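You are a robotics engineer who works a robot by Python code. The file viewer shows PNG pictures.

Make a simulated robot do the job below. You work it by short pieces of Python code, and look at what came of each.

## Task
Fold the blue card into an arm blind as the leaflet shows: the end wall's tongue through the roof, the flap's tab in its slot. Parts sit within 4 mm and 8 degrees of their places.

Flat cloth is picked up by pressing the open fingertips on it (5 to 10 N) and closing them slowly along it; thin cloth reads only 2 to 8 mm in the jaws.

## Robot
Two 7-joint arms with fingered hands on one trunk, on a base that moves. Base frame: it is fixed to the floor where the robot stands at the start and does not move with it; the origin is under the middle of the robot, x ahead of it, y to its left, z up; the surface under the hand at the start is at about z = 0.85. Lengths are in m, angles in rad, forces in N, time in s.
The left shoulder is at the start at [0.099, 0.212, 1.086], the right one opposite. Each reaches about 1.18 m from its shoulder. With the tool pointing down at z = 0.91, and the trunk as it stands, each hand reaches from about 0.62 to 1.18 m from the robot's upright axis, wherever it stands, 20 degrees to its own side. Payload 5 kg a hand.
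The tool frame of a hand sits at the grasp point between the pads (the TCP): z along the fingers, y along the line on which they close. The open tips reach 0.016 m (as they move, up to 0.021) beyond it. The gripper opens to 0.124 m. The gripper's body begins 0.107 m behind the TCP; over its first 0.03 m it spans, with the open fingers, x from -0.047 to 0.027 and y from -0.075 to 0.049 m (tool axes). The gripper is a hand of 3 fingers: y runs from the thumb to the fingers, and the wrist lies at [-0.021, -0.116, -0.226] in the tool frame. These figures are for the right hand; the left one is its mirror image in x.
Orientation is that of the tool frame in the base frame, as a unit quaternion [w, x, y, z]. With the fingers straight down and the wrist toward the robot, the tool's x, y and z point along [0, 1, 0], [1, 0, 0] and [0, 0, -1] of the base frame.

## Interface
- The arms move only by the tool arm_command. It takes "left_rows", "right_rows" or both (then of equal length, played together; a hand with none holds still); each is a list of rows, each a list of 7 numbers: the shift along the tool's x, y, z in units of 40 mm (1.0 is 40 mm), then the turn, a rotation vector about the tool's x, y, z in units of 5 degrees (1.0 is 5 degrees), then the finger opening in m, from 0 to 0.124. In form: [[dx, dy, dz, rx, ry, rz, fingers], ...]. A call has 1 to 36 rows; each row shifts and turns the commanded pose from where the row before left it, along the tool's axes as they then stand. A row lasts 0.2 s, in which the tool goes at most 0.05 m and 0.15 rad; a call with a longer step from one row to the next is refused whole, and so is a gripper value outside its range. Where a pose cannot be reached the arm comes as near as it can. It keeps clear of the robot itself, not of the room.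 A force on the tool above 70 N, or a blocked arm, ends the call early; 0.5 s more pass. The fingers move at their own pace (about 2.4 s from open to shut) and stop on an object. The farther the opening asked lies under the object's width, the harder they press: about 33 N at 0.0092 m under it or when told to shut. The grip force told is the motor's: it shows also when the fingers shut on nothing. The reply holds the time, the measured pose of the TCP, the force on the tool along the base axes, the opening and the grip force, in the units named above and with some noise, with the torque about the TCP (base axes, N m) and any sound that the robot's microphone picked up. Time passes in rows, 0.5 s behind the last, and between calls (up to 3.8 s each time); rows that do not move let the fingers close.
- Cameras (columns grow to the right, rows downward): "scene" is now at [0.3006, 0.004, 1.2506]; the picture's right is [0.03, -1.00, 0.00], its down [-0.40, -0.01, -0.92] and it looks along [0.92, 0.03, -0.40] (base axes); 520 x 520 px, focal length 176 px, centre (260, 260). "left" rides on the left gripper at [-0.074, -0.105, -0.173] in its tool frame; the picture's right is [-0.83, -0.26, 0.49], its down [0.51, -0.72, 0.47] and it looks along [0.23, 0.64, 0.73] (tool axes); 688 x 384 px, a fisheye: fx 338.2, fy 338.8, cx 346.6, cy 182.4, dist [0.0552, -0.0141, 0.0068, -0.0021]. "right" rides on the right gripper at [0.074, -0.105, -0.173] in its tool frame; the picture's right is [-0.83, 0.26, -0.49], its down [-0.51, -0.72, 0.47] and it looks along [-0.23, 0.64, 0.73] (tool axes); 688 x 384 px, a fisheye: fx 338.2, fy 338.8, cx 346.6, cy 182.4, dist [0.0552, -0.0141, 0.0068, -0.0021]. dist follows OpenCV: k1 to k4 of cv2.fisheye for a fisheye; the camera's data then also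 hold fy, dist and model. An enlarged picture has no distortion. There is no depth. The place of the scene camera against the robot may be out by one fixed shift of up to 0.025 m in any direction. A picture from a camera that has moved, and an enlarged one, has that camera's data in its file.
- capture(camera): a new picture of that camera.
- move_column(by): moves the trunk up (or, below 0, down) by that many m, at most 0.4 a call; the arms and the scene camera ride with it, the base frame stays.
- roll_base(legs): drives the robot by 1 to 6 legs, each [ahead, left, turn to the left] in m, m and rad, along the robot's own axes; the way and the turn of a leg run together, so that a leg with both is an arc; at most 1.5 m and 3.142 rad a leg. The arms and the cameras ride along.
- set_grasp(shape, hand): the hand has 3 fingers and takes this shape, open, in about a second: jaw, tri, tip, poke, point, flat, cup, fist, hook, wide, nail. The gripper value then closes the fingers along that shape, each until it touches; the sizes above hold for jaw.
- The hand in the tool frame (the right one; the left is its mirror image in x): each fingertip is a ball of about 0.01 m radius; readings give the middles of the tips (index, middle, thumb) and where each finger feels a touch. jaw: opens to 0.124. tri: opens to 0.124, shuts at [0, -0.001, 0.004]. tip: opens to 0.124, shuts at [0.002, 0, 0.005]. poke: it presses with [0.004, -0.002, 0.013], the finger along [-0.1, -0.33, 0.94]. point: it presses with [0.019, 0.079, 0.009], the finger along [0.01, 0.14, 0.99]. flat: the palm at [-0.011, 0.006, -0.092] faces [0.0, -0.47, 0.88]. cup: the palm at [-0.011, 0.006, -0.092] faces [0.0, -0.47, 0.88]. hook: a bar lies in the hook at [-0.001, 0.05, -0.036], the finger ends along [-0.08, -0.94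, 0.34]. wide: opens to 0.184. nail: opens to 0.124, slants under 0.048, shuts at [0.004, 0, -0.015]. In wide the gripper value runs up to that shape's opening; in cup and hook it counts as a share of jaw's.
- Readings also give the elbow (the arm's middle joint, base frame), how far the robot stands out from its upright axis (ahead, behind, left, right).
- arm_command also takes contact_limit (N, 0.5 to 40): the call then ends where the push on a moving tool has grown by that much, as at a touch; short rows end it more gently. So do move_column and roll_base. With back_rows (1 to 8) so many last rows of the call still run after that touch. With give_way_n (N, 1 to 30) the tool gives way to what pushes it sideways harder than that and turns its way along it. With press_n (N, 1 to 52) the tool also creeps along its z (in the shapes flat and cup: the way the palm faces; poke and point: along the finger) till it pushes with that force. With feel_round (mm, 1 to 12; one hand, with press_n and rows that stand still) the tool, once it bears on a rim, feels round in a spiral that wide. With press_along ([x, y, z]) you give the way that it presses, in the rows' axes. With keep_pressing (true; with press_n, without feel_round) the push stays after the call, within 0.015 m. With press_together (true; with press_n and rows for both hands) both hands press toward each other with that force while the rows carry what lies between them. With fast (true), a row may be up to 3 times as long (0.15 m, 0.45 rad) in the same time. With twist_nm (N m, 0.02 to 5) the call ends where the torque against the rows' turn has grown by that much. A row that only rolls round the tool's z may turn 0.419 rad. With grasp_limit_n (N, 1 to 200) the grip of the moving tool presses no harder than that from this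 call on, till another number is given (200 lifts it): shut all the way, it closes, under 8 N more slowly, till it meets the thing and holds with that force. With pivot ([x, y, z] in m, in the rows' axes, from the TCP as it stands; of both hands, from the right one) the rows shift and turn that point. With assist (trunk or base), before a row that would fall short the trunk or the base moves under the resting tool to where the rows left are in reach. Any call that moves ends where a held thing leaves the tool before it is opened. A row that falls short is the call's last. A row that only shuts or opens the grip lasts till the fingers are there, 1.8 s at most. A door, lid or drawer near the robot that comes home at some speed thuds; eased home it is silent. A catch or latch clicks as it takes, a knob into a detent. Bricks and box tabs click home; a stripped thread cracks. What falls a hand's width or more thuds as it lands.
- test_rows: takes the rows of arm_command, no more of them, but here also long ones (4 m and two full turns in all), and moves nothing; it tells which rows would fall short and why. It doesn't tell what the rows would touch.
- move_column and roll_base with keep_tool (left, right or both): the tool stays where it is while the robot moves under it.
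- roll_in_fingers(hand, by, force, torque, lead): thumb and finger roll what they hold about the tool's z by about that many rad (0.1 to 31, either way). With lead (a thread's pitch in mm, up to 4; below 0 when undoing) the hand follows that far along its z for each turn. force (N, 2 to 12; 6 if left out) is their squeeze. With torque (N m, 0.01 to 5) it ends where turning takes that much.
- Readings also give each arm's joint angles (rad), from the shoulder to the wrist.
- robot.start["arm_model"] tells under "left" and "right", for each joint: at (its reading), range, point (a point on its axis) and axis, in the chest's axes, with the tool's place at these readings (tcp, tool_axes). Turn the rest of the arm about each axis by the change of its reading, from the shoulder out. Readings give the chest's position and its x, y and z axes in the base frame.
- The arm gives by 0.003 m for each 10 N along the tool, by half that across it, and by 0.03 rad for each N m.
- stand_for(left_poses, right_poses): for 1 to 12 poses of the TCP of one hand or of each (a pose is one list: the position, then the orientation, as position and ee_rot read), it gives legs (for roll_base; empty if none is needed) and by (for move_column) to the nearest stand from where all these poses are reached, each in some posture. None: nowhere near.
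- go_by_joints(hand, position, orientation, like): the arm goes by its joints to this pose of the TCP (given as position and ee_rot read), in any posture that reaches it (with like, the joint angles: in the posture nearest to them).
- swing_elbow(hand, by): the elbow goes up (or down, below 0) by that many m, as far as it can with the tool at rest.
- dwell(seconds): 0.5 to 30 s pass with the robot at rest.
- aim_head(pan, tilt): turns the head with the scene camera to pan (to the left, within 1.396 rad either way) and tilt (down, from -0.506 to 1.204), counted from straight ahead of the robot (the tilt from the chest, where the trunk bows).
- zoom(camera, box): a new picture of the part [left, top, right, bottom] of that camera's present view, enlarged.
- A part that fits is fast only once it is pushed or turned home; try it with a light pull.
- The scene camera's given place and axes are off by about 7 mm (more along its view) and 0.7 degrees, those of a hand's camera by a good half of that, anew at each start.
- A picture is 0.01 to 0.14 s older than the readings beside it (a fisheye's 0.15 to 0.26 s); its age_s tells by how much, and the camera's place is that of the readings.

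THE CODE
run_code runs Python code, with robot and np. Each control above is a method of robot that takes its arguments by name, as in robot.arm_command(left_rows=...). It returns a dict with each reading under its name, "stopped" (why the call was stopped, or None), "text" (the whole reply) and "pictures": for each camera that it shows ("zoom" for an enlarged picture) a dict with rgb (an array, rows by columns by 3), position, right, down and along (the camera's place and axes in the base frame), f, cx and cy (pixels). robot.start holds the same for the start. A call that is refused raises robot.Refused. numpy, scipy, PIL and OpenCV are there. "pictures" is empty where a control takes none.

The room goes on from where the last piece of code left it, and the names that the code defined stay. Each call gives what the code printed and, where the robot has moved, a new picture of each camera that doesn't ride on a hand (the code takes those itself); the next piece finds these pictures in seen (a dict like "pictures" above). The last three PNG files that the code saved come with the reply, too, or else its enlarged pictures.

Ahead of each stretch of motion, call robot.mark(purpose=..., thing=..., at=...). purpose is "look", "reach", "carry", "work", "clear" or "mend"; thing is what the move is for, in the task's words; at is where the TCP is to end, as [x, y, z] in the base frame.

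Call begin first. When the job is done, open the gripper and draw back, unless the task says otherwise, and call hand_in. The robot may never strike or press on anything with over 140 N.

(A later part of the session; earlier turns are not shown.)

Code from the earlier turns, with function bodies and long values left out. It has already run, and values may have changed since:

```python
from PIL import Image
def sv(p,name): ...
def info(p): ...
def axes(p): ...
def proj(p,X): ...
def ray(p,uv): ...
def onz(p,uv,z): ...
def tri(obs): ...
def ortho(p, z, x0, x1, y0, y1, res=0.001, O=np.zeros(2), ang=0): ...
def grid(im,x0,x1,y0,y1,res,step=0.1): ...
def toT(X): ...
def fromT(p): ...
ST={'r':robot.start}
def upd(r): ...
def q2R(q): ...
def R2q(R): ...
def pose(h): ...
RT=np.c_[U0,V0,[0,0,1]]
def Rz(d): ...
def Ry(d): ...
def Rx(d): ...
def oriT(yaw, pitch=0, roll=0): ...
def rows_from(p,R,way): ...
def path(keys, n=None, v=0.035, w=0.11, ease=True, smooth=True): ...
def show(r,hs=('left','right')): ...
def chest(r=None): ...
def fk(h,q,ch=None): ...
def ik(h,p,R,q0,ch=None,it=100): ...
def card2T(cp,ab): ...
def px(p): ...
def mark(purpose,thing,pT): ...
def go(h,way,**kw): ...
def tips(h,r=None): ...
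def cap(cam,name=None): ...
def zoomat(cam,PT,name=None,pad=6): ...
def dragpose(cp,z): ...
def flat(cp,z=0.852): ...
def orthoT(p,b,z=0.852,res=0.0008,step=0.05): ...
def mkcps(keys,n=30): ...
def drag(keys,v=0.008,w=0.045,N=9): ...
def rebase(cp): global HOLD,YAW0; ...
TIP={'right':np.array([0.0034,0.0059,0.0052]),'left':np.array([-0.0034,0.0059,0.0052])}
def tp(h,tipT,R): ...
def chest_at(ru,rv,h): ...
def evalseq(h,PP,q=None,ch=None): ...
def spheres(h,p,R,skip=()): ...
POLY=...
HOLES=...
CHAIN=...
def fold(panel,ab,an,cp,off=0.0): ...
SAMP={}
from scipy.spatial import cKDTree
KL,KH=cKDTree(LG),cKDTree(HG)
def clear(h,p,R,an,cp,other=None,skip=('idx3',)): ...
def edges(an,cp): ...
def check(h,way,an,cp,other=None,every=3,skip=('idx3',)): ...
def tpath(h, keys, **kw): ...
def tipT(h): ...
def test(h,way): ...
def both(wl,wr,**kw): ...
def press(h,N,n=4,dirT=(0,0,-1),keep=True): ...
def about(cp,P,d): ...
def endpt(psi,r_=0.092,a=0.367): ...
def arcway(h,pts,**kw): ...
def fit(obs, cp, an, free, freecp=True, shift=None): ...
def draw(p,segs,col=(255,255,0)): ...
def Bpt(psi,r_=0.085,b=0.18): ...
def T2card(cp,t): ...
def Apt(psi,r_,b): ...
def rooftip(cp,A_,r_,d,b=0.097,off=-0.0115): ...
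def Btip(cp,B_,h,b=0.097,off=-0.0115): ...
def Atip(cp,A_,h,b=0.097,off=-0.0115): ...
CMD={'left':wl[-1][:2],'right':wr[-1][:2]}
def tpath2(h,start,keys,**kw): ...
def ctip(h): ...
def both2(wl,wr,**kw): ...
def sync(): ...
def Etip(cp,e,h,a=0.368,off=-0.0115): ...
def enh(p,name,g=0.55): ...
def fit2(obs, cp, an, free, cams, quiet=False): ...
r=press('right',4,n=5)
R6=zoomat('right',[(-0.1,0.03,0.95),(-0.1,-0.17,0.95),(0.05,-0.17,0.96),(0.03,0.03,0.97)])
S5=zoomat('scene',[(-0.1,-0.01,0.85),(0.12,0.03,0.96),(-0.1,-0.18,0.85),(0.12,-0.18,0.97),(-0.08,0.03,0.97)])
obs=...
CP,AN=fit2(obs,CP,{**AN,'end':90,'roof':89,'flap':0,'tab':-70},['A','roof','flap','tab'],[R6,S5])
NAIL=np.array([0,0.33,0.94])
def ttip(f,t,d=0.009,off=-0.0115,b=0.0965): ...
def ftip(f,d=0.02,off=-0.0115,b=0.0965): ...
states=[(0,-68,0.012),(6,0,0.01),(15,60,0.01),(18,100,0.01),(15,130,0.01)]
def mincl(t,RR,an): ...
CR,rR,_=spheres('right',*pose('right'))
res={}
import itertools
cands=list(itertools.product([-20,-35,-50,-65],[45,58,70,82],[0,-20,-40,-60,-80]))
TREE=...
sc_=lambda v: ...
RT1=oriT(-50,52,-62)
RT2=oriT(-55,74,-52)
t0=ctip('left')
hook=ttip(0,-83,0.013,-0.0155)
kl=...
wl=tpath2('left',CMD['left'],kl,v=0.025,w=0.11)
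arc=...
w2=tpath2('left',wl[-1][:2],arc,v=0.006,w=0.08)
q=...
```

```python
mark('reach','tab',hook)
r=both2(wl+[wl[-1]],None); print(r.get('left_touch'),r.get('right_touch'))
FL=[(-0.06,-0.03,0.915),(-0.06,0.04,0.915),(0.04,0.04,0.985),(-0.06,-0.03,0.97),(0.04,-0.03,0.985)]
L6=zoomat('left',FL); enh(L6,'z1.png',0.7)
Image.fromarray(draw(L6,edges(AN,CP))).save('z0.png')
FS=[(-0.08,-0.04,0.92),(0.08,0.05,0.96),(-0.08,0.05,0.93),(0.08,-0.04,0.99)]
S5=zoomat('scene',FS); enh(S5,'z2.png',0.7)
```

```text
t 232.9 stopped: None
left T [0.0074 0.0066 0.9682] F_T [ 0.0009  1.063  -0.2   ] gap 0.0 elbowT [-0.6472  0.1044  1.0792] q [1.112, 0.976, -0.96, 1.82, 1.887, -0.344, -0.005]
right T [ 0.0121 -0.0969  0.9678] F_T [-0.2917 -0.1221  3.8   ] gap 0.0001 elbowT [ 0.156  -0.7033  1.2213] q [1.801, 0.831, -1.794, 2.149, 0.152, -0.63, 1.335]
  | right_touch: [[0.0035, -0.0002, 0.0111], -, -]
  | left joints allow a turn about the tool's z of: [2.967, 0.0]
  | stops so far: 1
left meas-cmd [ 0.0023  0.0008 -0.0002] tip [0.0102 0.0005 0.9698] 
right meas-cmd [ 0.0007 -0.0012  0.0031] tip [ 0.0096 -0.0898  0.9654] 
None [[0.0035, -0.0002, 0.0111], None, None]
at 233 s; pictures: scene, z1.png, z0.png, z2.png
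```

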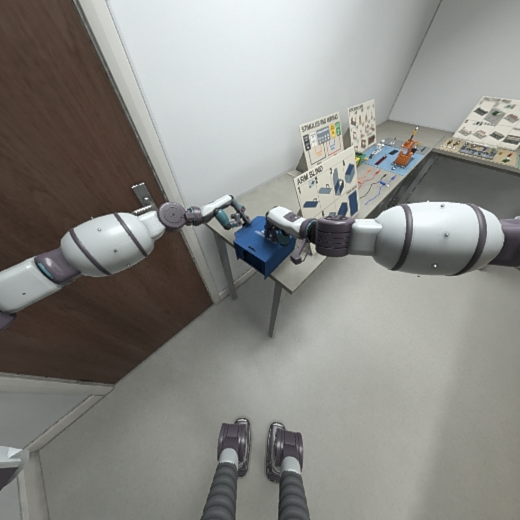

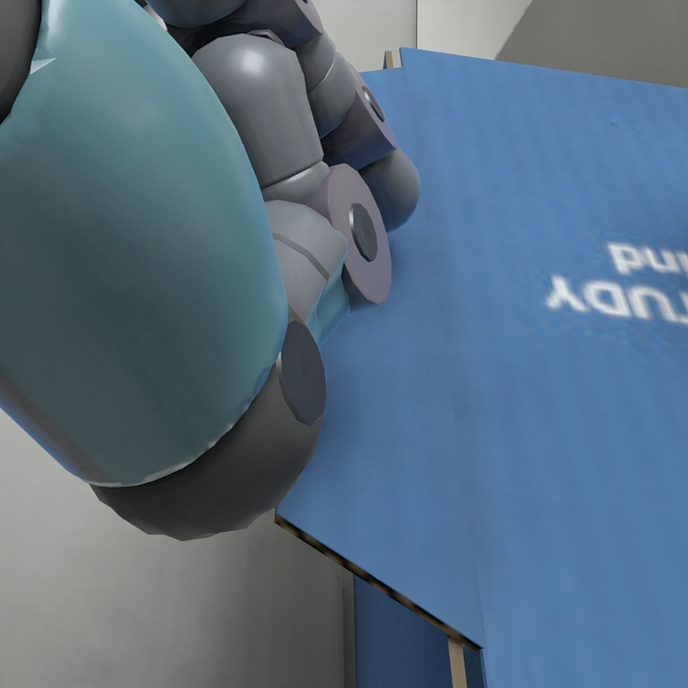

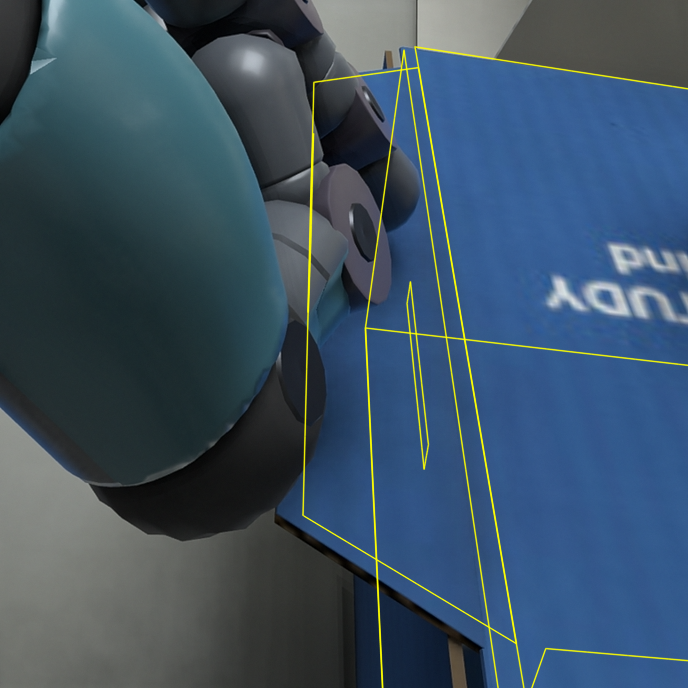

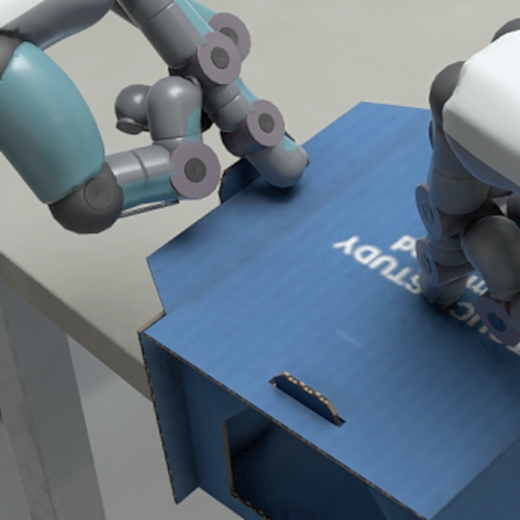

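```python
print(proj(L6,tips('left')[0]),0.0105*L6['f']/((tips('left')[0]-np.array(L6['position']))@np.array(L6['along'])),L6['f'])
print(proj(S5,tips('left')[0]),proj(S5,tips('right')[0]))
obs=[(L6,(401,48),'roof',(0,0),-0.001),(L6,(403,67),'roof',(0,0.013),-0.001),(L6,(276,513),'flap',(-0.0295,0.163),-0.001),(L6,(481,646),'roof',(0,0.18),-0.001),(L6,(388,51),'B',(0.4865,0),0),
(S5,(143,334),'roof',(0,0.193),-0.001),(S5,(165,312),'roof',(0,0.18),-0.001),(S5,(146,259),'flap',(-0.0295,0.163),-0.001),(S5,(360,102),'flap',(-0.0295,0.03),-0.001),(S5,(176,505),'B',(0.384,0.193),0),(S5,(137,331),'B',(0.4865,0.193),-0.001),(S5,(269,381),'roof',(0.0555,0.1805),-0.001),(S5,(345,422),'roof',(0.0903,0.1763),-0.001)]
CPl,ANl=fit2(obs,CP,AN,['B','flap'],[L6,S5])
R6=zoomat('right',[(-0.1,0.03,0.95),(-0.1,-0.17,0.95),(0.05,-0.17,0.96),(0.03,0.03,0.97)]); Image.fromarray(draw(R6,edges(AN,CP))).save('z0.png')
```

```text
[[388.1639 179.9641]] 51.79751039409304 1058.4
[[281.4601 190.4821]] [[438.5222 303.3157]]
cp [ 0.0133 -0.0843 93.176 ] {'end': 90.0, 'B': 86.2, 'A': 90.2, 'roof': 89.3, 'flap': 1.0, 'tab': -83.2}
shift [[-0.0, 0.0, -0.0016], [0.0003, -0.0041, 0.0129]] res mm [0.6 0.  0.5 0.7 0.4 0.9 0.9 0.5 0.2 0.6 0.4 0.8 0.1]
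at 233 s; pictures: z0.png
```

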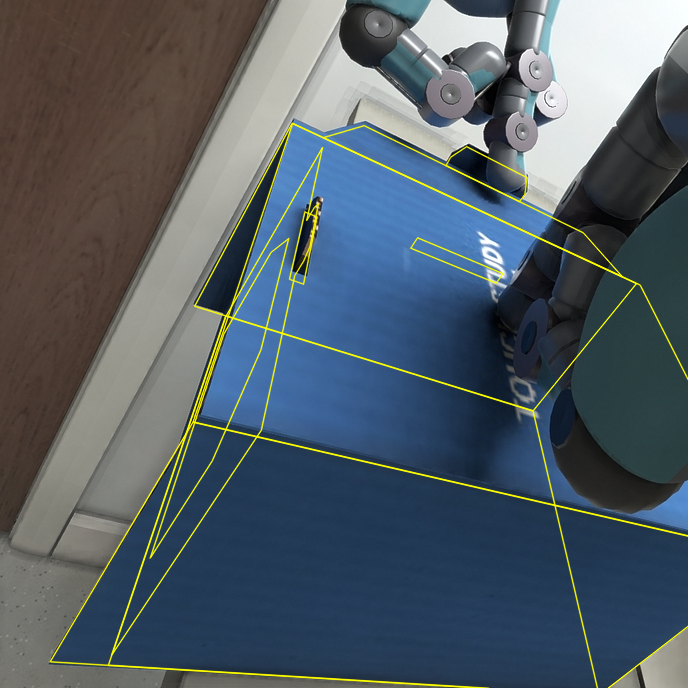

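```python
CP=np.array([0.0134,-0.088,93.15]); CMD['left']=pose('left')
arc=[(ttip(0,-60,0.012),RT1),(ttip(2,-35,0.011),oriT(-51,56,-60)),(ttip(5,-5,0.010),oriT(-52,62,-57)),(ttip(10,30,0.010),oriT(-54,68,-54)),(ttip(13,55,0.010),RT2)]
print(np.array([a for a,_ in arc]))
w2=tpath2('left',CMD['left'],arc,v=0.005,w=0.07)
mark('work','tab',ttip(15,130,0.01))
r=both2(w2+[w2[-1]],None); print(r.get('left_touch'),r.get('right_touch'))
FL=[(-0.06,-0.03,0.905),(-0.06,0.04,0.905),(0.04,0.04,0.975),(-0.06,-0.03,0.97),(0.04,-0.03,0.975)]
L6=zoomat('left',FL); enh(L6,'z1.png',0.7)
S5=zoomat('scene',FS); enh(S5,'z2.png',0.7)
R6=zoomat('right',[(-0.08,0.04,0.95),(-0.08,-0.03,0.95),(0.05,-0.03,0.96),(0.05,0.04,0.97)]); enh(R6,'z0.png',0.7)
```

```text
[[0.008  0.0105 0.9712]
 [0.0076 0.0174 0.9698]
 [0.0072 0.0244 0.9641]
 [0.0069 0.0292 0.9525]
 [0.007  0.0283 0.9437]]
t 236.0 stopped: None
left T [0.0037 0.0327 0.9413] F_T [ 0.8561  0.084  -0.1   ] gap 0.0 elbowT [-0.6024  0.0026  0.9318] q [0.794, 0.632, -0.449, 1.468, 2.442, -0.834, -0.78]
right T [ 0.0118 -0.0967  0.9667] F_T [ 0.2623 -1.3643  4.3   ] gap 0.0001 elbowT [ 0.158  -0.7016  1.2167] q [1.805, 0.831, -1.794, 2.15, 0.154, -0.63, 1.335]
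  | left_touch: [[-0.0068, -0.0048, 0.0102], -, -]
  | right_touch: [[0.0047, 0.0004, 0.011], -, -]
  | left joints allow a turn about the tool's z of: [2.269, -3.84]
  | stops so far: 1
left meas-cmd [-0.0017 -0.0011  0.0011] tip [0.0027 0.0277 0.9434] 
right meas-cmd [ 0.0005 -0.001   0.002 ] tip [ 0.0094 -0.0896  0.9643] 
[[-0.0068, -0.0048, 0.0102], None, None] [[0.0047, 0.0004, 0.011], None, None]
at 236 s; pictures: scene, z1.png, z2.png, z0.png
```

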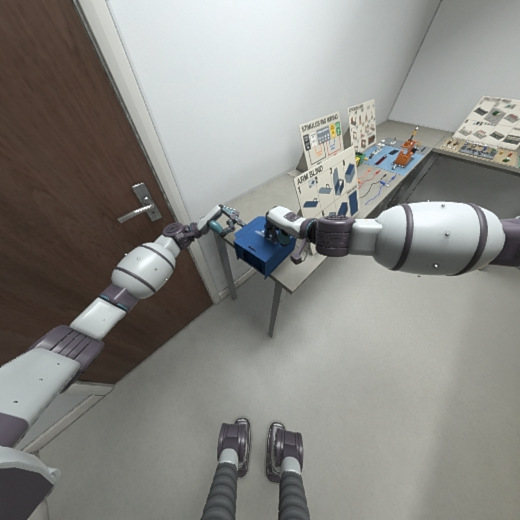

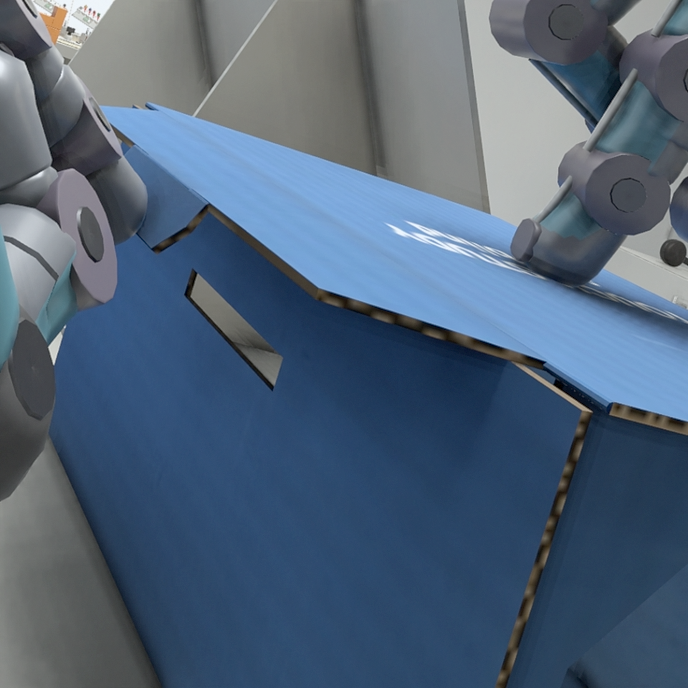

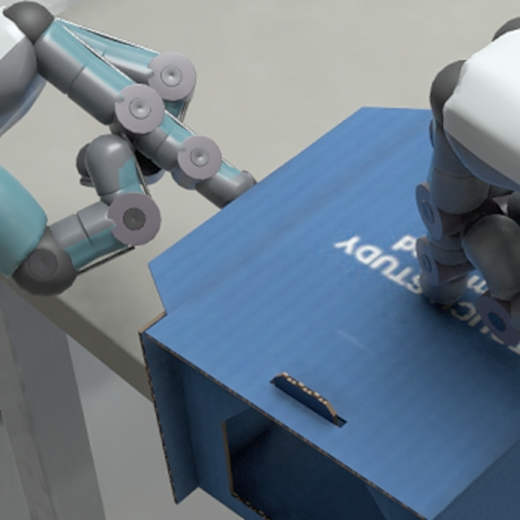

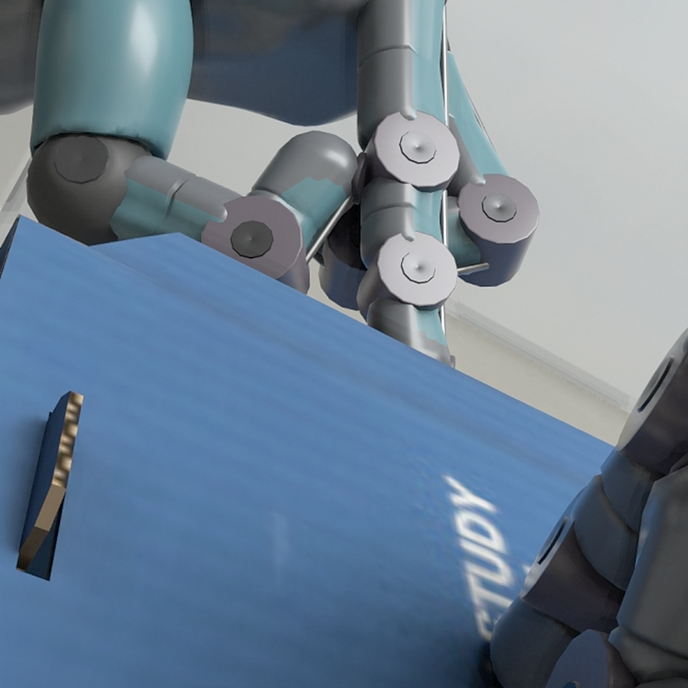

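```python
obs=[(L6,(611,404),'roof',(0,0.193),-0.001),(L6,(546,362),'roof',(0,0.18),-0.001),(L6,(320,289),'flap',(-0.0295,0.163),-0.001),(L6,(209,204),'flap',(-0.0295,0.119),-0.001),(L6,(153,248),'tab',(-0.043,0.115),-0.001),(L6,(583,413),'B',(0.4865,0.193),-0.001),(L6,(193,269),'B',(0.4605,0.0715),-0.001),(L6,(184,293),'B',(0.454,0.0715),-0.001),(L6,(283,357),'B',(0.4605,0.1205),-0.001),(L6,(273,390),'B',(0.454,0.1205),-0.001),(L6,(150,102),'roof',(0,0),-0.001),(L6,(50,437),'B',(0.384,0),-0.001)]
CPl,ANl=fit2(obs,CP,{**AN,'tab':60},['B','flap','tab','roof'],[L6])
Image.fromarray(draw(L6,edges(ANl,CPl))).save('z0.png')
print(toT(tips('left'))[0],fold('tab',(-0.0295,0.0965),ANl,CPl),fold('tab',(-0.043,0.0965),ANl,CPl))
```

```text
cp [ 0.0127 -0.0871 92.36  ] {'end': 90.0, 'B': 85.5, 'A': 90.2, 'roof': 89.3, 'flap': 6.3, 'tab': 61.2}
shift [[-0.0, 0.0, -0.0007]] res mm [0.8 0.5 0.5 0.5 0.5 0.6 0.1 0.7 0.4 0.1 0.7 5.4]
[0.0027 0.0277 0.9434] [[0.0085 0.0154 0.9518]] [[0.0083 0.0207 0.9394]]
at 236 s; pictures: z0.png
```

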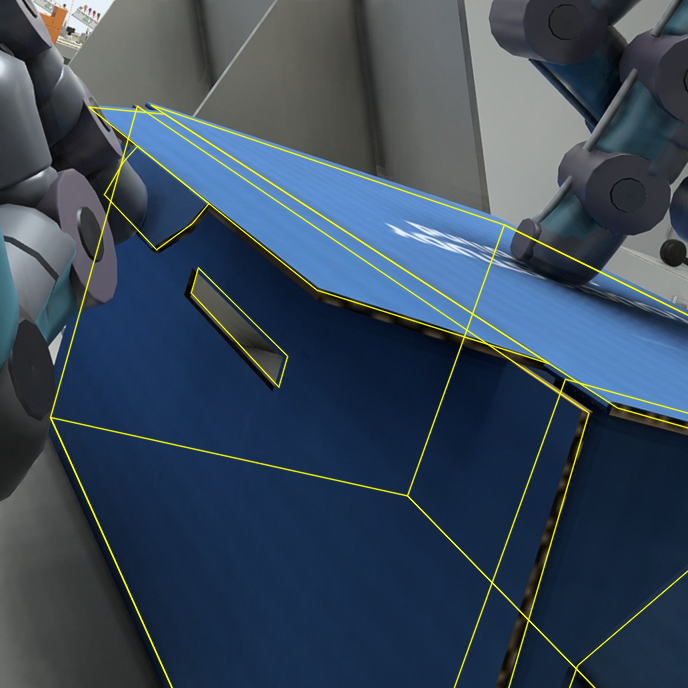

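```python
def ball(al,cv=0.0135,cz=0.953,d=0.011,off=0.0105,u=0.006):
    a=np.radians(al); return np.array([u,cv+d*np.cos(a)+off*np.sin(a),cz-d*np.sin(a)+off*np.cos(a)])
CMD['left']=pose('left')
w2=tpath2('left',CMD['left'],[(ball(a),RT2) for a in (88,102,116,130)],v=0.004)
r=both2(w2+[w2[-1]]*18,None); print(r.get('left_touch'),r.get('right_touch'))
L7=zoomat('left',FL); enh(L7,'z0.png',0.6)
w3=tpath2('left',CMD['left'],[(ball(110,off=0.012),RT2),(ball(90,off=0.02),RT2)],v=0.005)
r=both2(w3+[w3[-1]]*3,None); print(r.get('left_touch'))
L6=zoomat('left',FL); enh(L6,'z1.png',0.6)
```

```text
t 241.1 stopped: None
left T [0.0019 0.0206 0.9346] F_T [-0.0467  0.3575  1.4   ] gap 0.0 elbowT [-0.6017 -0.0034  0.9282] q [0.778, 0.623, -0.45, 1.478, 2.433, -0.833, -0.785]
right T [ 0.0121 -0.0962  0.9667] F_T [0.1506 0.1316 4.7   ] gap 0.0001 elbowT [ 0.158  -0.7016  1.2167] q [1.805, 0.831, -1.792, 2.149, 0.155, -0.63, 1.335]
  | left_mean force: [0.51, 0.44, 0.12]
  | left_touch: [[-0.0148, -0.006, 0.002], -, -]
  | right_mean force: [-0.59, -0.43, 4.08]
  | right_touch: [[0.0038, -0.0004, 0.0107], -, -]
  | left joints allow a turn about the tool's z of: [2.269, -3.84]
  | stops so far: 1
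left meas-cmd [-0.0025  0.0007  0.0003] tip [-0.0077  0.0142  0.9347] [0.0946 0.6669 0.12  ]
right meas-cmd [ 0.0007 -0.0006  0.002 ] tip [ 0.009  -0.0905  0.9636] [-0.1614 -0.712   4.08  ]
[[-0.0148, -0.006, 0.002], None, None] [[0.0038, -0.0004, 0.0107], None, None]
t 243.0 stopped: None
left T [0.0054 0.0398 0.9372] F_T [-0.4146 -0.8934  0.7   ] gap 0.0 elbowT [-0.5934  0.003   0.9321] q [0.805, 0.621, -0.443, 1.436, 2.435, -0.866, -0.782]
right T [ 0.0117 -0.0966  0.9666] F_T [0.0848 0.2069 3.6   ] gap 0.0001 elbowT [ 0.158  -0.7016  1.2167] q [1.803, 0.831, -1.792, 2.15, 0.154, -0.632, 1.333]
  | left_mean force: [0.11, -0.04, -0.14]
  | right_mean force: [-0.51, -0.46, 3.75]
  | right_touch: [[0.0028, -0.0001, 0.0106], -, -]
  | left joints allow a turn about the tool's z of: [2.269, -3.84]
  | stops so far: 1
left meas-cmd [ 0.0011  0.0009 -0.0013] tip [0.0065 0.0337 0.9402] [ 0.1092  0.0422 -0.14  ]
right meas-cmd [ 0.0004 -0.001   0.0019] tip [ 0.0087 -0.0909  0.9635] [-0.0814 -0.682   3.75  ]
None
at 243 s; pictures: scene, z0.png, z1.png
```

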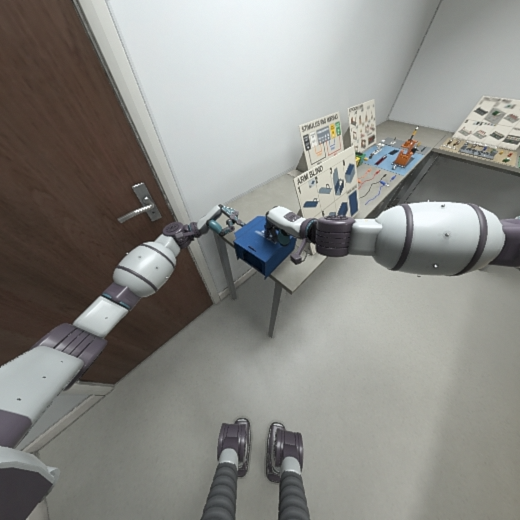

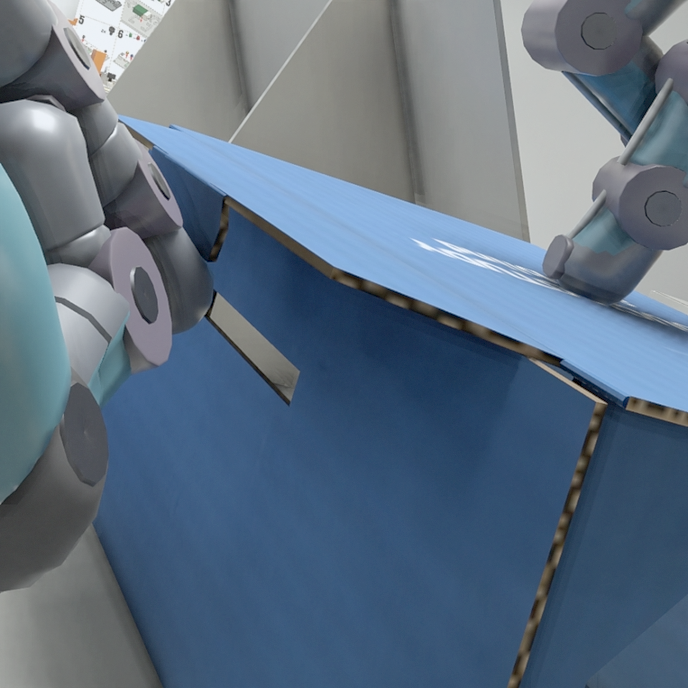

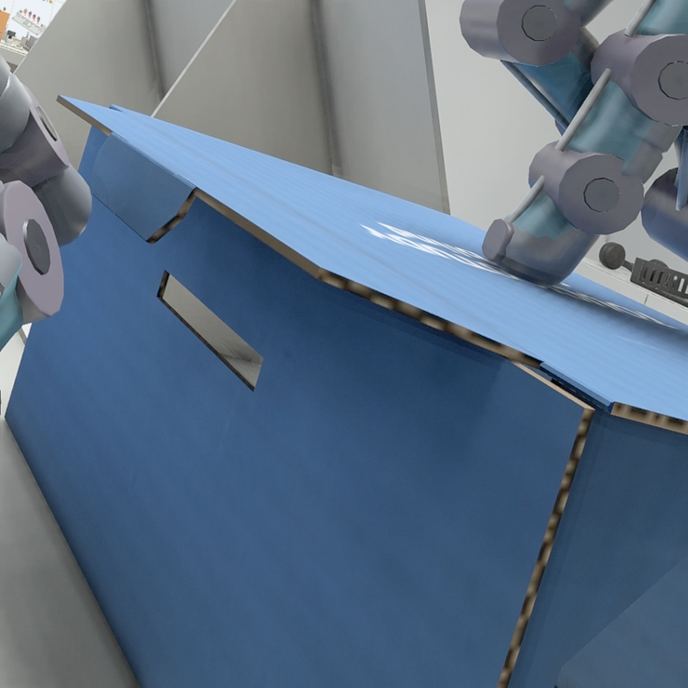

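```python
import inspect
print(FL,FS,CP,AN)
print(tipT('left'),tipT('right'))
```

```text
[(-0.06, -0.03, 0.905), (-0.06, 0.04, 0.905), (0.04, 0.04, 0.975), (-0.06, -0.03, 0.97), (0.04, -0.03, 0.975)] [(-0.08, -0.04, 0.92), (0.08, 0.05, 0.96), (-0.08, 0.05, 0.93), (0.08, -0.04, 0.99)] [ 0.0134 -0.088  93.15  ] {'end': 90, 'B': np.float64(86.22612002057238), 'A': np.float64(90.15209353524376), 'roof': np.float64(89.30661241572443), 'flap': np.float64(0.674552837837139), 'tab': np.float64(-83.15878278583482)}
[0.0071 0.0344 0.9407] [ 0.0082 -0.093   0.9637]
at 243 s; pictures: none, as the robot has not moved
```

```python
L7=zoomat('left',FL); enh(L7,'L7.png',0.6)
S7=zoomat('scene',FS); enh(S7,'S7.png',0.6)
pl=cap('left'); sv(pl,'pl.png')
print(tips('left'), toT(tips('left')))
print(toT(np.array(pl['position'])), RT.T@np.array(pl['along']))
```

```text
[[0.6792 0.1652 0.9402]
 [0.6935 0.2274 0.9398]
 [0.6794 0.2181 0.9535]] [[ 0.0065  0.0337  0.9402]
 [-0.0237  0.0899  0.9398]
 [-0.0281  0.0736  0.9535]]
[-0.194   0.1047  0.9801] [ 0.9662 -0.2578 -0.0011]
at 243 s; pictures: L7.png, S7.png, pl.png
```

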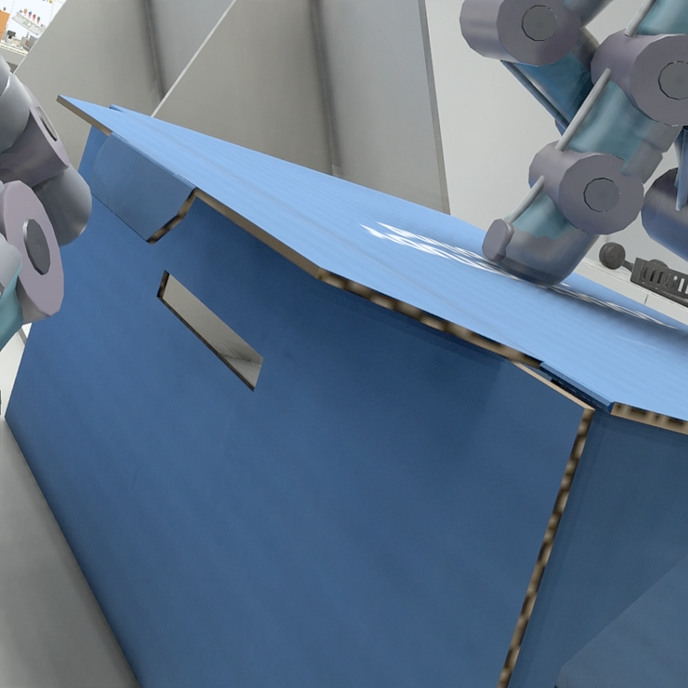

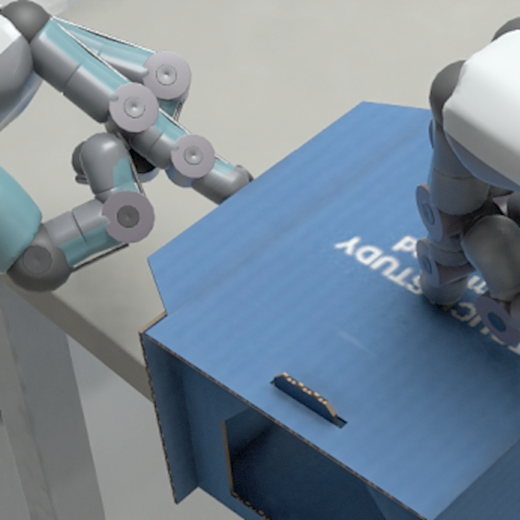

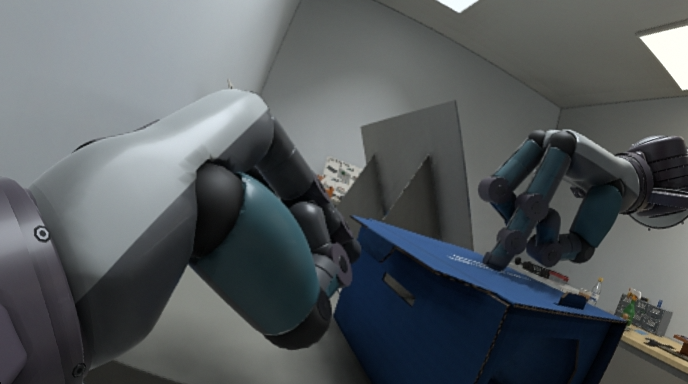

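```python
print(POLY); print(HOLES); print(CHAIN)
im=draw(L7,edges({**AN,'flap':2,'tab':72},CP)); Image.fromarray(im).save('d.png')
T7=zoomat('left',[(-0.03,-0.02,0.918),(-0.03,0.02,0.918),(0.035,0.02,0.96),(-0.03,-0.02,0.96),(0.035,-0.02,0.96)],pad=2); enh(T7,'T7.png',0.6)
```

```text
{'floor': [(0.245, 0), (0.384, 0), (0.384, 0.179), (0.245, 0.179)], 'B': [(0.384, 0), (0.4865, 0), (0.4865, 0.193), (0.384, 0.193)], 'A': [(0.1425, 0), (0.245, 0), (0.245, 0.193), (0.1425, 0.193)], 'roof': [(0, 0), (0.1425, 0), (0.1425, 0.193), (0, 0.193)], 'flap': [(0, 0.013), (0, 0.18), (-0.0295, 0.163), (-0.0295, 0.03)], 'tab': [(-0.0295, 0.074), (-0.0295, 0.119), (-0.0345, 0.1192), (-0.043, 0.115), (-0.043, 0.078), (-0.0345, 0.0738)], 'end': [(0.2475, 0.179), (0.383, 0.179), (0.383, 0.281), (0.33, 0.281), (0.33, 0.287), (0.327, 0.2905), (0.304, 0.2905), (0.301, 0.287), (0.301, 0.281), (0.2475, 0.281)]}
{'end': [(0.268, 0.19), (0.362, 0.19), (0.362, 0.239), (0.3425, 0.2625), (0.288, 0.2625), (0.268, 0.239)], 'roof': [(0.0555, 0.1763), (0.0903, 0.1763), (0.0903, 0.1805), (0.0555, 0.1805)], 'B': [(0.454, 0.0715), (0.4605, 0.0715), (0.4605, 0.1205), (0.454, 0.1205)]}
{'floor': [], 'B': [('B', 0.384, 1)], 'end': [('end', None, 0)], 'A': [('A', 0.245, -1)], 'roof': [('roof', 0.1425, -1), ('A', 0.245, -1)], 'flap': [('flap', 0, -1), ('roof', 0.1425, -1), ('A', 0.245, -1)], 'tab': [('tab', -0.0295, -1), ('flap', 0, -1), ('roof', 0.1425, -1), ('A', 0.245, -1)]}
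at 243 s; pictures: d.png, T7.png
```

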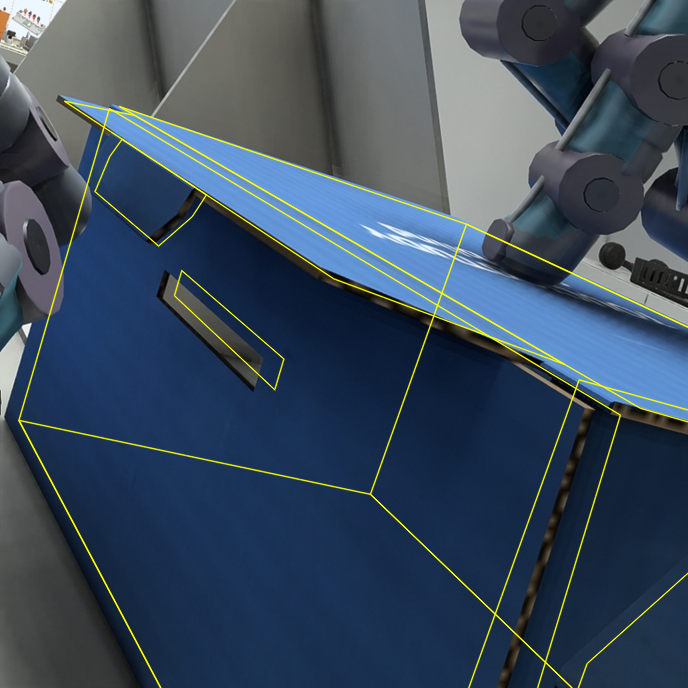

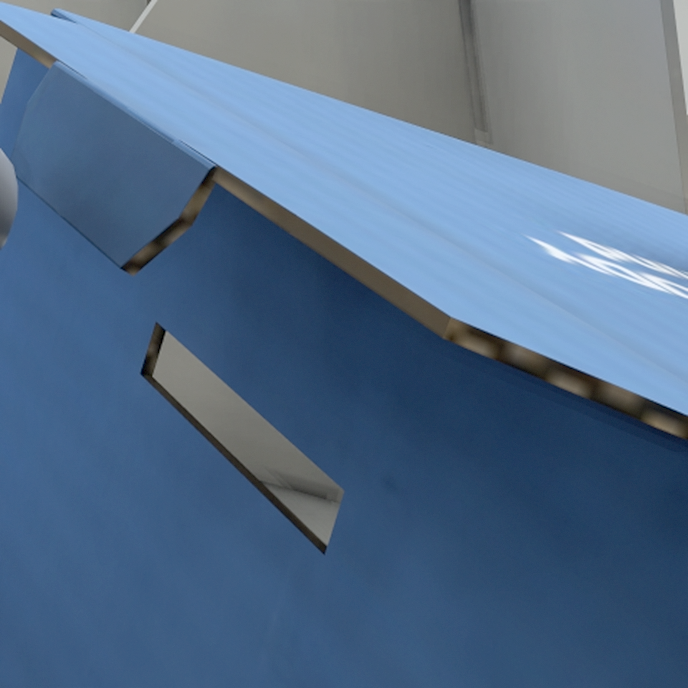

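```python
o=-0.001
obs=[(L7,(323,268),'flap',(-0.0295,0.163),o),(L7,(59,95),'flap',(-0.0295,0.03),o),(L7,(112,105),'roof',(0,0),o),(L7,(541,363),'roof',(0,0.18),o),(L7,(612,403),'roof',(0,0.193),o),
(T7,(213,167),'flap',(-0.0295,0.119),o),(T7,(121,268),'tab',(-0.043,0.115),o),(T7,(55,63),'flap',(-0.0295,0.074),o),(T7,(16,178),'tab',(-0.043,0.078),o),(L7,(583,407),'B',(0.4865,0.193),o),
(T7,(343,491),'B',(0.4605,0.1205),o),(T7,(325,553),'B',(0.454,0.1205),o),(T7,(157,322),'B',(0.4605,0.0715),o),(T7,(140,373),'B',(0.454,0.0715),o),(L7,(5,418),'B',(0.384,0),o),
(S7,(363,102),'roof',(0,0),o),(S7,(143,332),'roof',(0,0.193),o),(S7,(148,259),'flap',(-0.0295,0.163),o),(S7,(175,502),'B',(0.384,0.193),o)]
obsL=[x for x in obs if x[0] is not S7]
c,a=fit2(obsL,CP,{**AN,'flap':2,'tab':72},['B','A','roof','flap','tab'],[L7])
im=draw(L7,edges(a,c)); Image.fromarray(im).save('d.png')
im=draw(T7,edges(a,c)); Image.fromarray(im).save('d2.png')
for n,pn,ab in [('hinge','flap',(0,0.0965)),('tabcrease','flap',(-0.0295,0.0965)),('tabtip','tab',(-0.043,0.0965)),('Btop','B',(0.4865,0.0965)),('slot top','B',(0.4605,0.0965)),('slot bot','B',(0.454,0.0965))]:
    print(n,fold(pn,ab,a,c)[0])
```

```text
cp [ 0.0097 -0.0828 92.5258] {'end': 90.0, 'B': 86.3, 'A': 89.3, 'roof': 90.7, 'flap': -1.7, 'tab': 84.1}
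shift [[0.0014, -0.0022, -0.0001]] res mm [1.2 0.4 0.4 0.3 0.7 0.3 1.2 0.5 0.9 0.2 0.1 0.3 0.2 0.5 0.1]
hinge [ 0.0065 -0.0111  0.9534]
tabcrease [0.0052 0.0184 0.9543]
tabtip [0.0051 0.0202 0.9409]
Btop [ 0.0063 -0.0067  0.9533]
slot top [ 0.0064 -0.0084  0.9273]
slot bot [ 0.0064 -0.0088  0.9209]
at 243 s; pictures: d.png, d2.png
```

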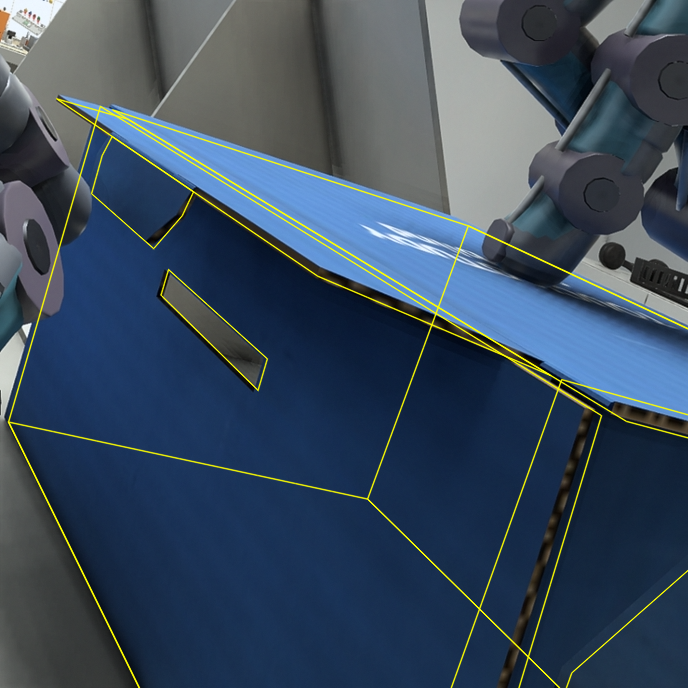

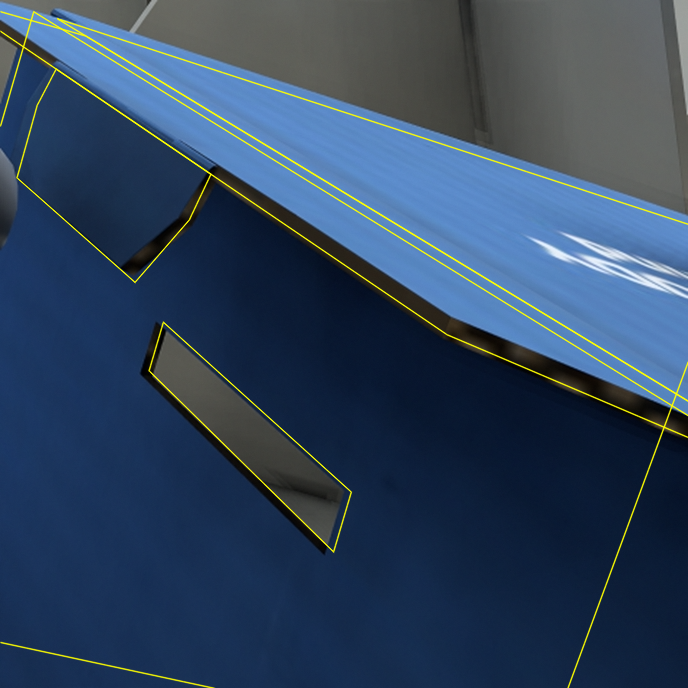

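```python
CP2,AN2=c,a
R=pose('left')[1]
print('tool axes in T\n',RT.T@R)
print('finger dir',RT.T@R@np.array([0.1,-0.33,0.94]))
print(TIP)
try: print(r['text'])
except Exception as e: print(e)
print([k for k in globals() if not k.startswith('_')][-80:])
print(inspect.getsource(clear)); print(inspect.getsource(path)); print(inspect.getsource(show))
```

```text
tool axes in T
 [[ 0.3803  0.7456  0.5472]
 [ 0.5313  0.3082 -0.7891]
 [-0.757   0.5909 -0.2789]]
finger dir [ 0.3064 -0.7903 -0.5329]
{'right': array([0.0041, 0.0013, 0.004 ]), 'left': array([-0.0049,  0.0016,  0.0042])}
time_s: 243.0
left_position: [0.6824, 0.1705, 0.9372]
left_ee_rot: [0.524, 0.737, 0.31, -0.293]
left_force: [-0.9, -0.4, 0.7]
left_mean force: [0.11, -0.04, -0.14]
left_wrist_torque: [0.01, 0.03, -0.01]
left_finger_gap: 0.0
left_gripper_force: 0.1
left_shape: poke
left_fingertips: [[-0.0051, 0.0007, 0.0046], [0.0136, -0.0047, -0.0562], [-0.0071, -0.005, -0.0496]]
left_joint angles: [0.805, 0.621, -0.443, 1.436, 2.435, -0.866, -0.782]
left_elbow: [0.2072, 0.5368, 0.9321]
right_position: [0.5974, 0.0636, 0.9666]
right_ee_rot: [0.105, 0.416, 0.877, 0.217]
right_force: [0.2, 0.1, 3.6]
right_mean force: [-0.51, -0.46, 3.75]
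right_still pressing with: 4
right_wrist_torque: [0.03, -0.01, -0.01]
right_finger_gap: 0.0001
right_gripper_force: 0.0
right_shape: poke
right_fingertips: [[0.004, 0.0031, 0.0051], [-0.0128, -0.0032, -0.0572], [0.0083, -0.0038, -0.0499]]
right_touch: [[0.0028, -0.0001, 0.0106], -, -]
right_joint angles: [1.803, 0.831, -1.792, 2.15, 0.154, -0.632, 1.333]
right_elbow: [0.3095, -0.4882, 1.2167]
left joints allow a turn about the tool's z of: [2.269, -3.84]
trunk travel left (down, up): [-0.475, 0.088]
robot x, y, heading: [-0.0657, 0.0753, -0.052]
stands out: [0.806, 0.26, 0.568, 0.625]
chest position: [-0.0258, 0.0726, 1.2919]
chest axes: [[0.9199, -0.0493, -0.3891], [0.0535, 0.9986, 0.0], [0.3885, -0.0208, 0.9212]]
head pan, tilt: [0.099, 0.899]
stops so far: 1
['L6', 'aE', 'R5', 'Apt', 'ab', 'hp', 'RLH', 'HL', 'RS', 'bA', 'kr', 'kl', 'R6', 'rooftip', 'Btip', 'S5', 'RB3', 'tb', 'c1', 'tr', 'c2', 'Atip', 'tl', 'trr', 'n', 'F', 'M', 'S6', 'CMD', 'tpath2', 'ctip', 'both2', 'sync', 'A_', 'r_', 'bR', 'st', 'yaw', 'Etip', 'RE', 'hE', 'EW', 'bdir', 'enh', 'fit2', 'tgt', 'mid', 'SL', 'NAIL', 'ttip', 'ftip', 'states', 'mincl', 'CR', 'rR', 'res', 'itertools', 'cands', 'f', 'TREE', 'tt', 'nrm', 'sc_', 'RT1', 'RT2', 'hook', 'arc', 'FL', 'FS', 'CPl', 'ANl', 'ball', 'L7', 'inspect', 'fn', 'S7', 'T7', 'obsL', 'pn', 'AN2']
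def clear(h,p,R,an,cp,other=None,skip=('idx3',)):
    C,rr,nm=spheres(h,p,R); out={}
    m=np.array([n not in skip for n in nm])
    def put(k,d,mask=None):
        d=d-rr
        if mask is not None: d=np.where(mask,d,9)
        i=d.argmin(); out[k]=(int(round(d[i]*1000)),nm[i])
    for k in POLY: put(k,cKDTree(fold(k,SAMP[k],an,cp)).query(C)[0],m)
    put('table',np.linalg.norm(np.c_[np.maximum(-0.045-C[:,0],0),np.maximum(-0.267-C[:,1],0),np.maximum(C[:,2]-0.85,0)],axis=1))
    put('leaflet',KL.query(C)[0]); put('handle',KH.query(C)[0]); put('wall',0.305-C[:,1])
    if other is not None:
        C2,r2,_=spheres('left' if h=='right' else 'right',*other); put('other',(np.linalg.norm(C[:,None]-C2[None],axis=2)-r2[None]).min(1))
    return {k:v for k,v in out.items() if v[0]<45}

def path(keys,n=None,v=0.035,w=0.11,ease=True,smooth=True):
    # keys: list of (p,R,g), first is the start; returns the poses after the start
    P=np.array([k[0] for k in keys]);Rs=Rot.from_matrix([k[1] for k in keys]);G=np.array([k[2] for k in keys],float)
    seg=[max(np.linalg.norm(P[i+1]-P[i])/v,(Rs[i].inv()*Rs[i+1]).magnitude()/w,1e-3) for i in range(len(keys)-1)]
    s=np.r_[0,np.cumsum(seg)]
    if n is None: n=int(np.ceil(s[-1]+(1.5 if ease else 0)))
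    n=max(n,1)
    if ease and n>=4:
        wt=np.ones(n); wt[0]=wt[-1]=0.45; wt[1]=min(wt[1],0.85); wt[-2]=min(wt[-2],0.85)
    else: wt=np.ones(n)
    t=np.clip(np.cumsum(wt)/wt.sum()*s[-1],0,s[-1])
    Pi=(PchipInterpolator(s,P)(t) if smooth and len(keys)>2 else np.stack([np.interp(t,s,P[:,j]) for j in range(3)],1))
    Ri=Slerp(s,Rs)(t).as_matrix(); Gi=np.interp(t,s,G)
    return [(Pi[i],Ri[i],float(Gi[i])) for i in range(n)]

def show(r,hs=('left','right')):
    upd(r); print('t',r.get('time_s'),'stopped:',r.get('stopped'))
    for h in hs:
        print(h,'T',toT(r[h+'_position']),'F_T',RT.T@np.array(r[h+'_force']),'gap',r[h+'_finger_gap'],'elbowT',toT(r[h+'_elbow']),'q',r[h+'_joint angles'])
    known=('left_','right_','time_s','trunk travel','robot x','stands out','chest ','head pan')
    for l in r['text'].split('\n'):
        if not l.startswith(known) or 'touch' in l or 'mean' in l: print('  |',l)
at 243 s; pictures: none, as the robot has not moved
```

```python
import os,glob
print(sorted([(os.path.getmtime(f),f) for f in glob.glob('*.png')])[-14:])
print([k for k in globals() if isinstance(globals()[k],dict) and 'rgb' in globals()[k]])
for k in ['L4','L5','L6']:
    if k in globals(): enh(globals()[k],'o_'+k+'.png',0.6); print(k,toT(np.array(globals()[k]['position'])))
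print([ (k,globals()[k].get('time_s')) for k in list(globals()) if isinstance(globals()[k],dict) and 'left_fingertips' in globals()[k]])
```

```text
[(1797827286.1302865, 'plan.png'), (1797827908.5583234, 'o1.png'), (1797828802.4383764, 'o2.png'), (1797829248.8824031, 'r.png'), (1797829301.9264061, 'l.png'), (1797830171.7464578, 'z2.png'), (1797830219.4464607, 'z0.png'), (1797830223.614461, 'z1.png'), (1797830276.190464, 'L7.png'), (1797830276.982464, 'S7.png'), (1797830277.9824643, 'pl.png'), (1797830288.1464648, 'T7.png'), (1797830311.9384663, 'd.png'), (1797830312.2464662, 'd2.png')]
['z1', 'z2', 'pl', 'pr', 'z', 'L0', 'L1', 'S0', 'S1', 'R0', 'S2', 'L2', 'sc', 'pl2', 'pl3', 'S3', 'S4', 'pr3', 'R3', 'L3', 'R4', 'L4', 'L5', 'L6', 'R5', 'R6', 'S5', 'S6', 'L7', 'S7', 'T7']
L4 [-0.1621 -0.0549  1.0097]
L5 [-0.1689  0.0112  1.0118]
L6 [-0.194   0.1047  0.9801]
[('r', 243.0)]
at 243 s; pictures: o_L4.png, o_L5.png, o_L6.png
```

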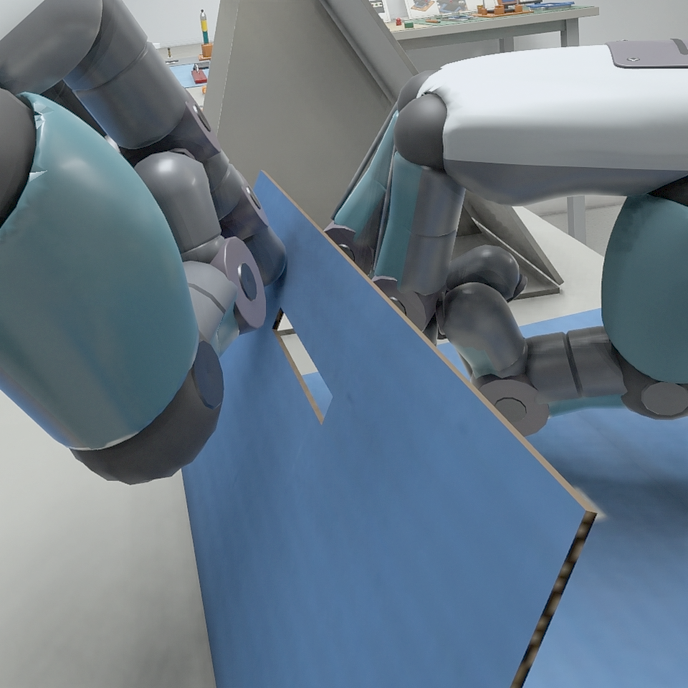

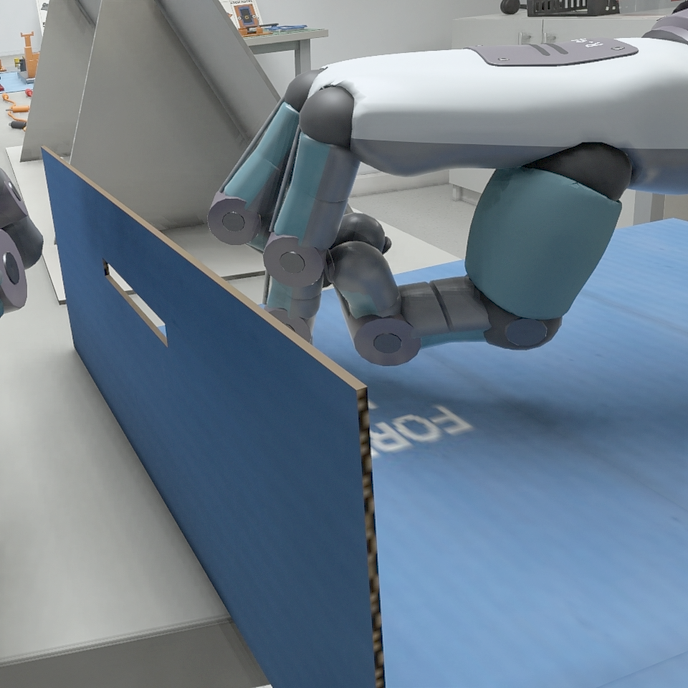

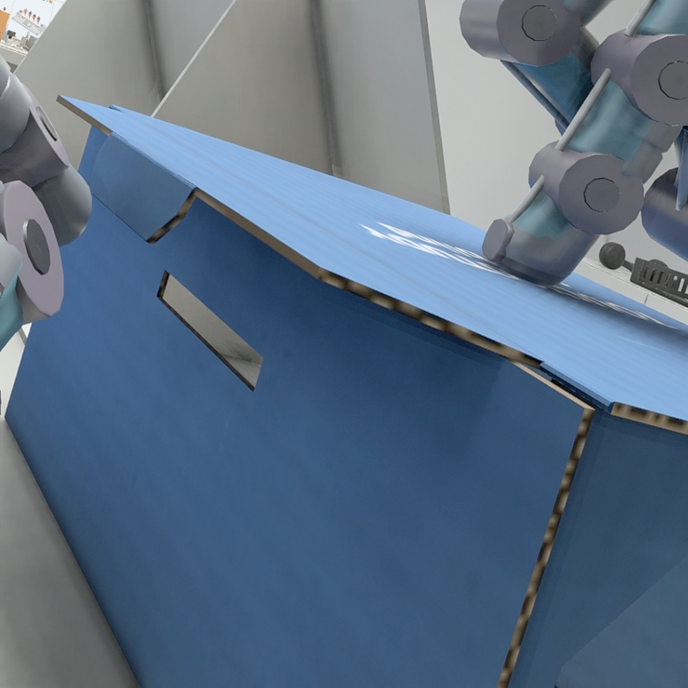

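```python
for i in range(3):
    Image.open(f'z{i}.png').save(f'old{i}.png')
```

```text
at 243 s; pictures: old0.png, old1.png, old2.png
```

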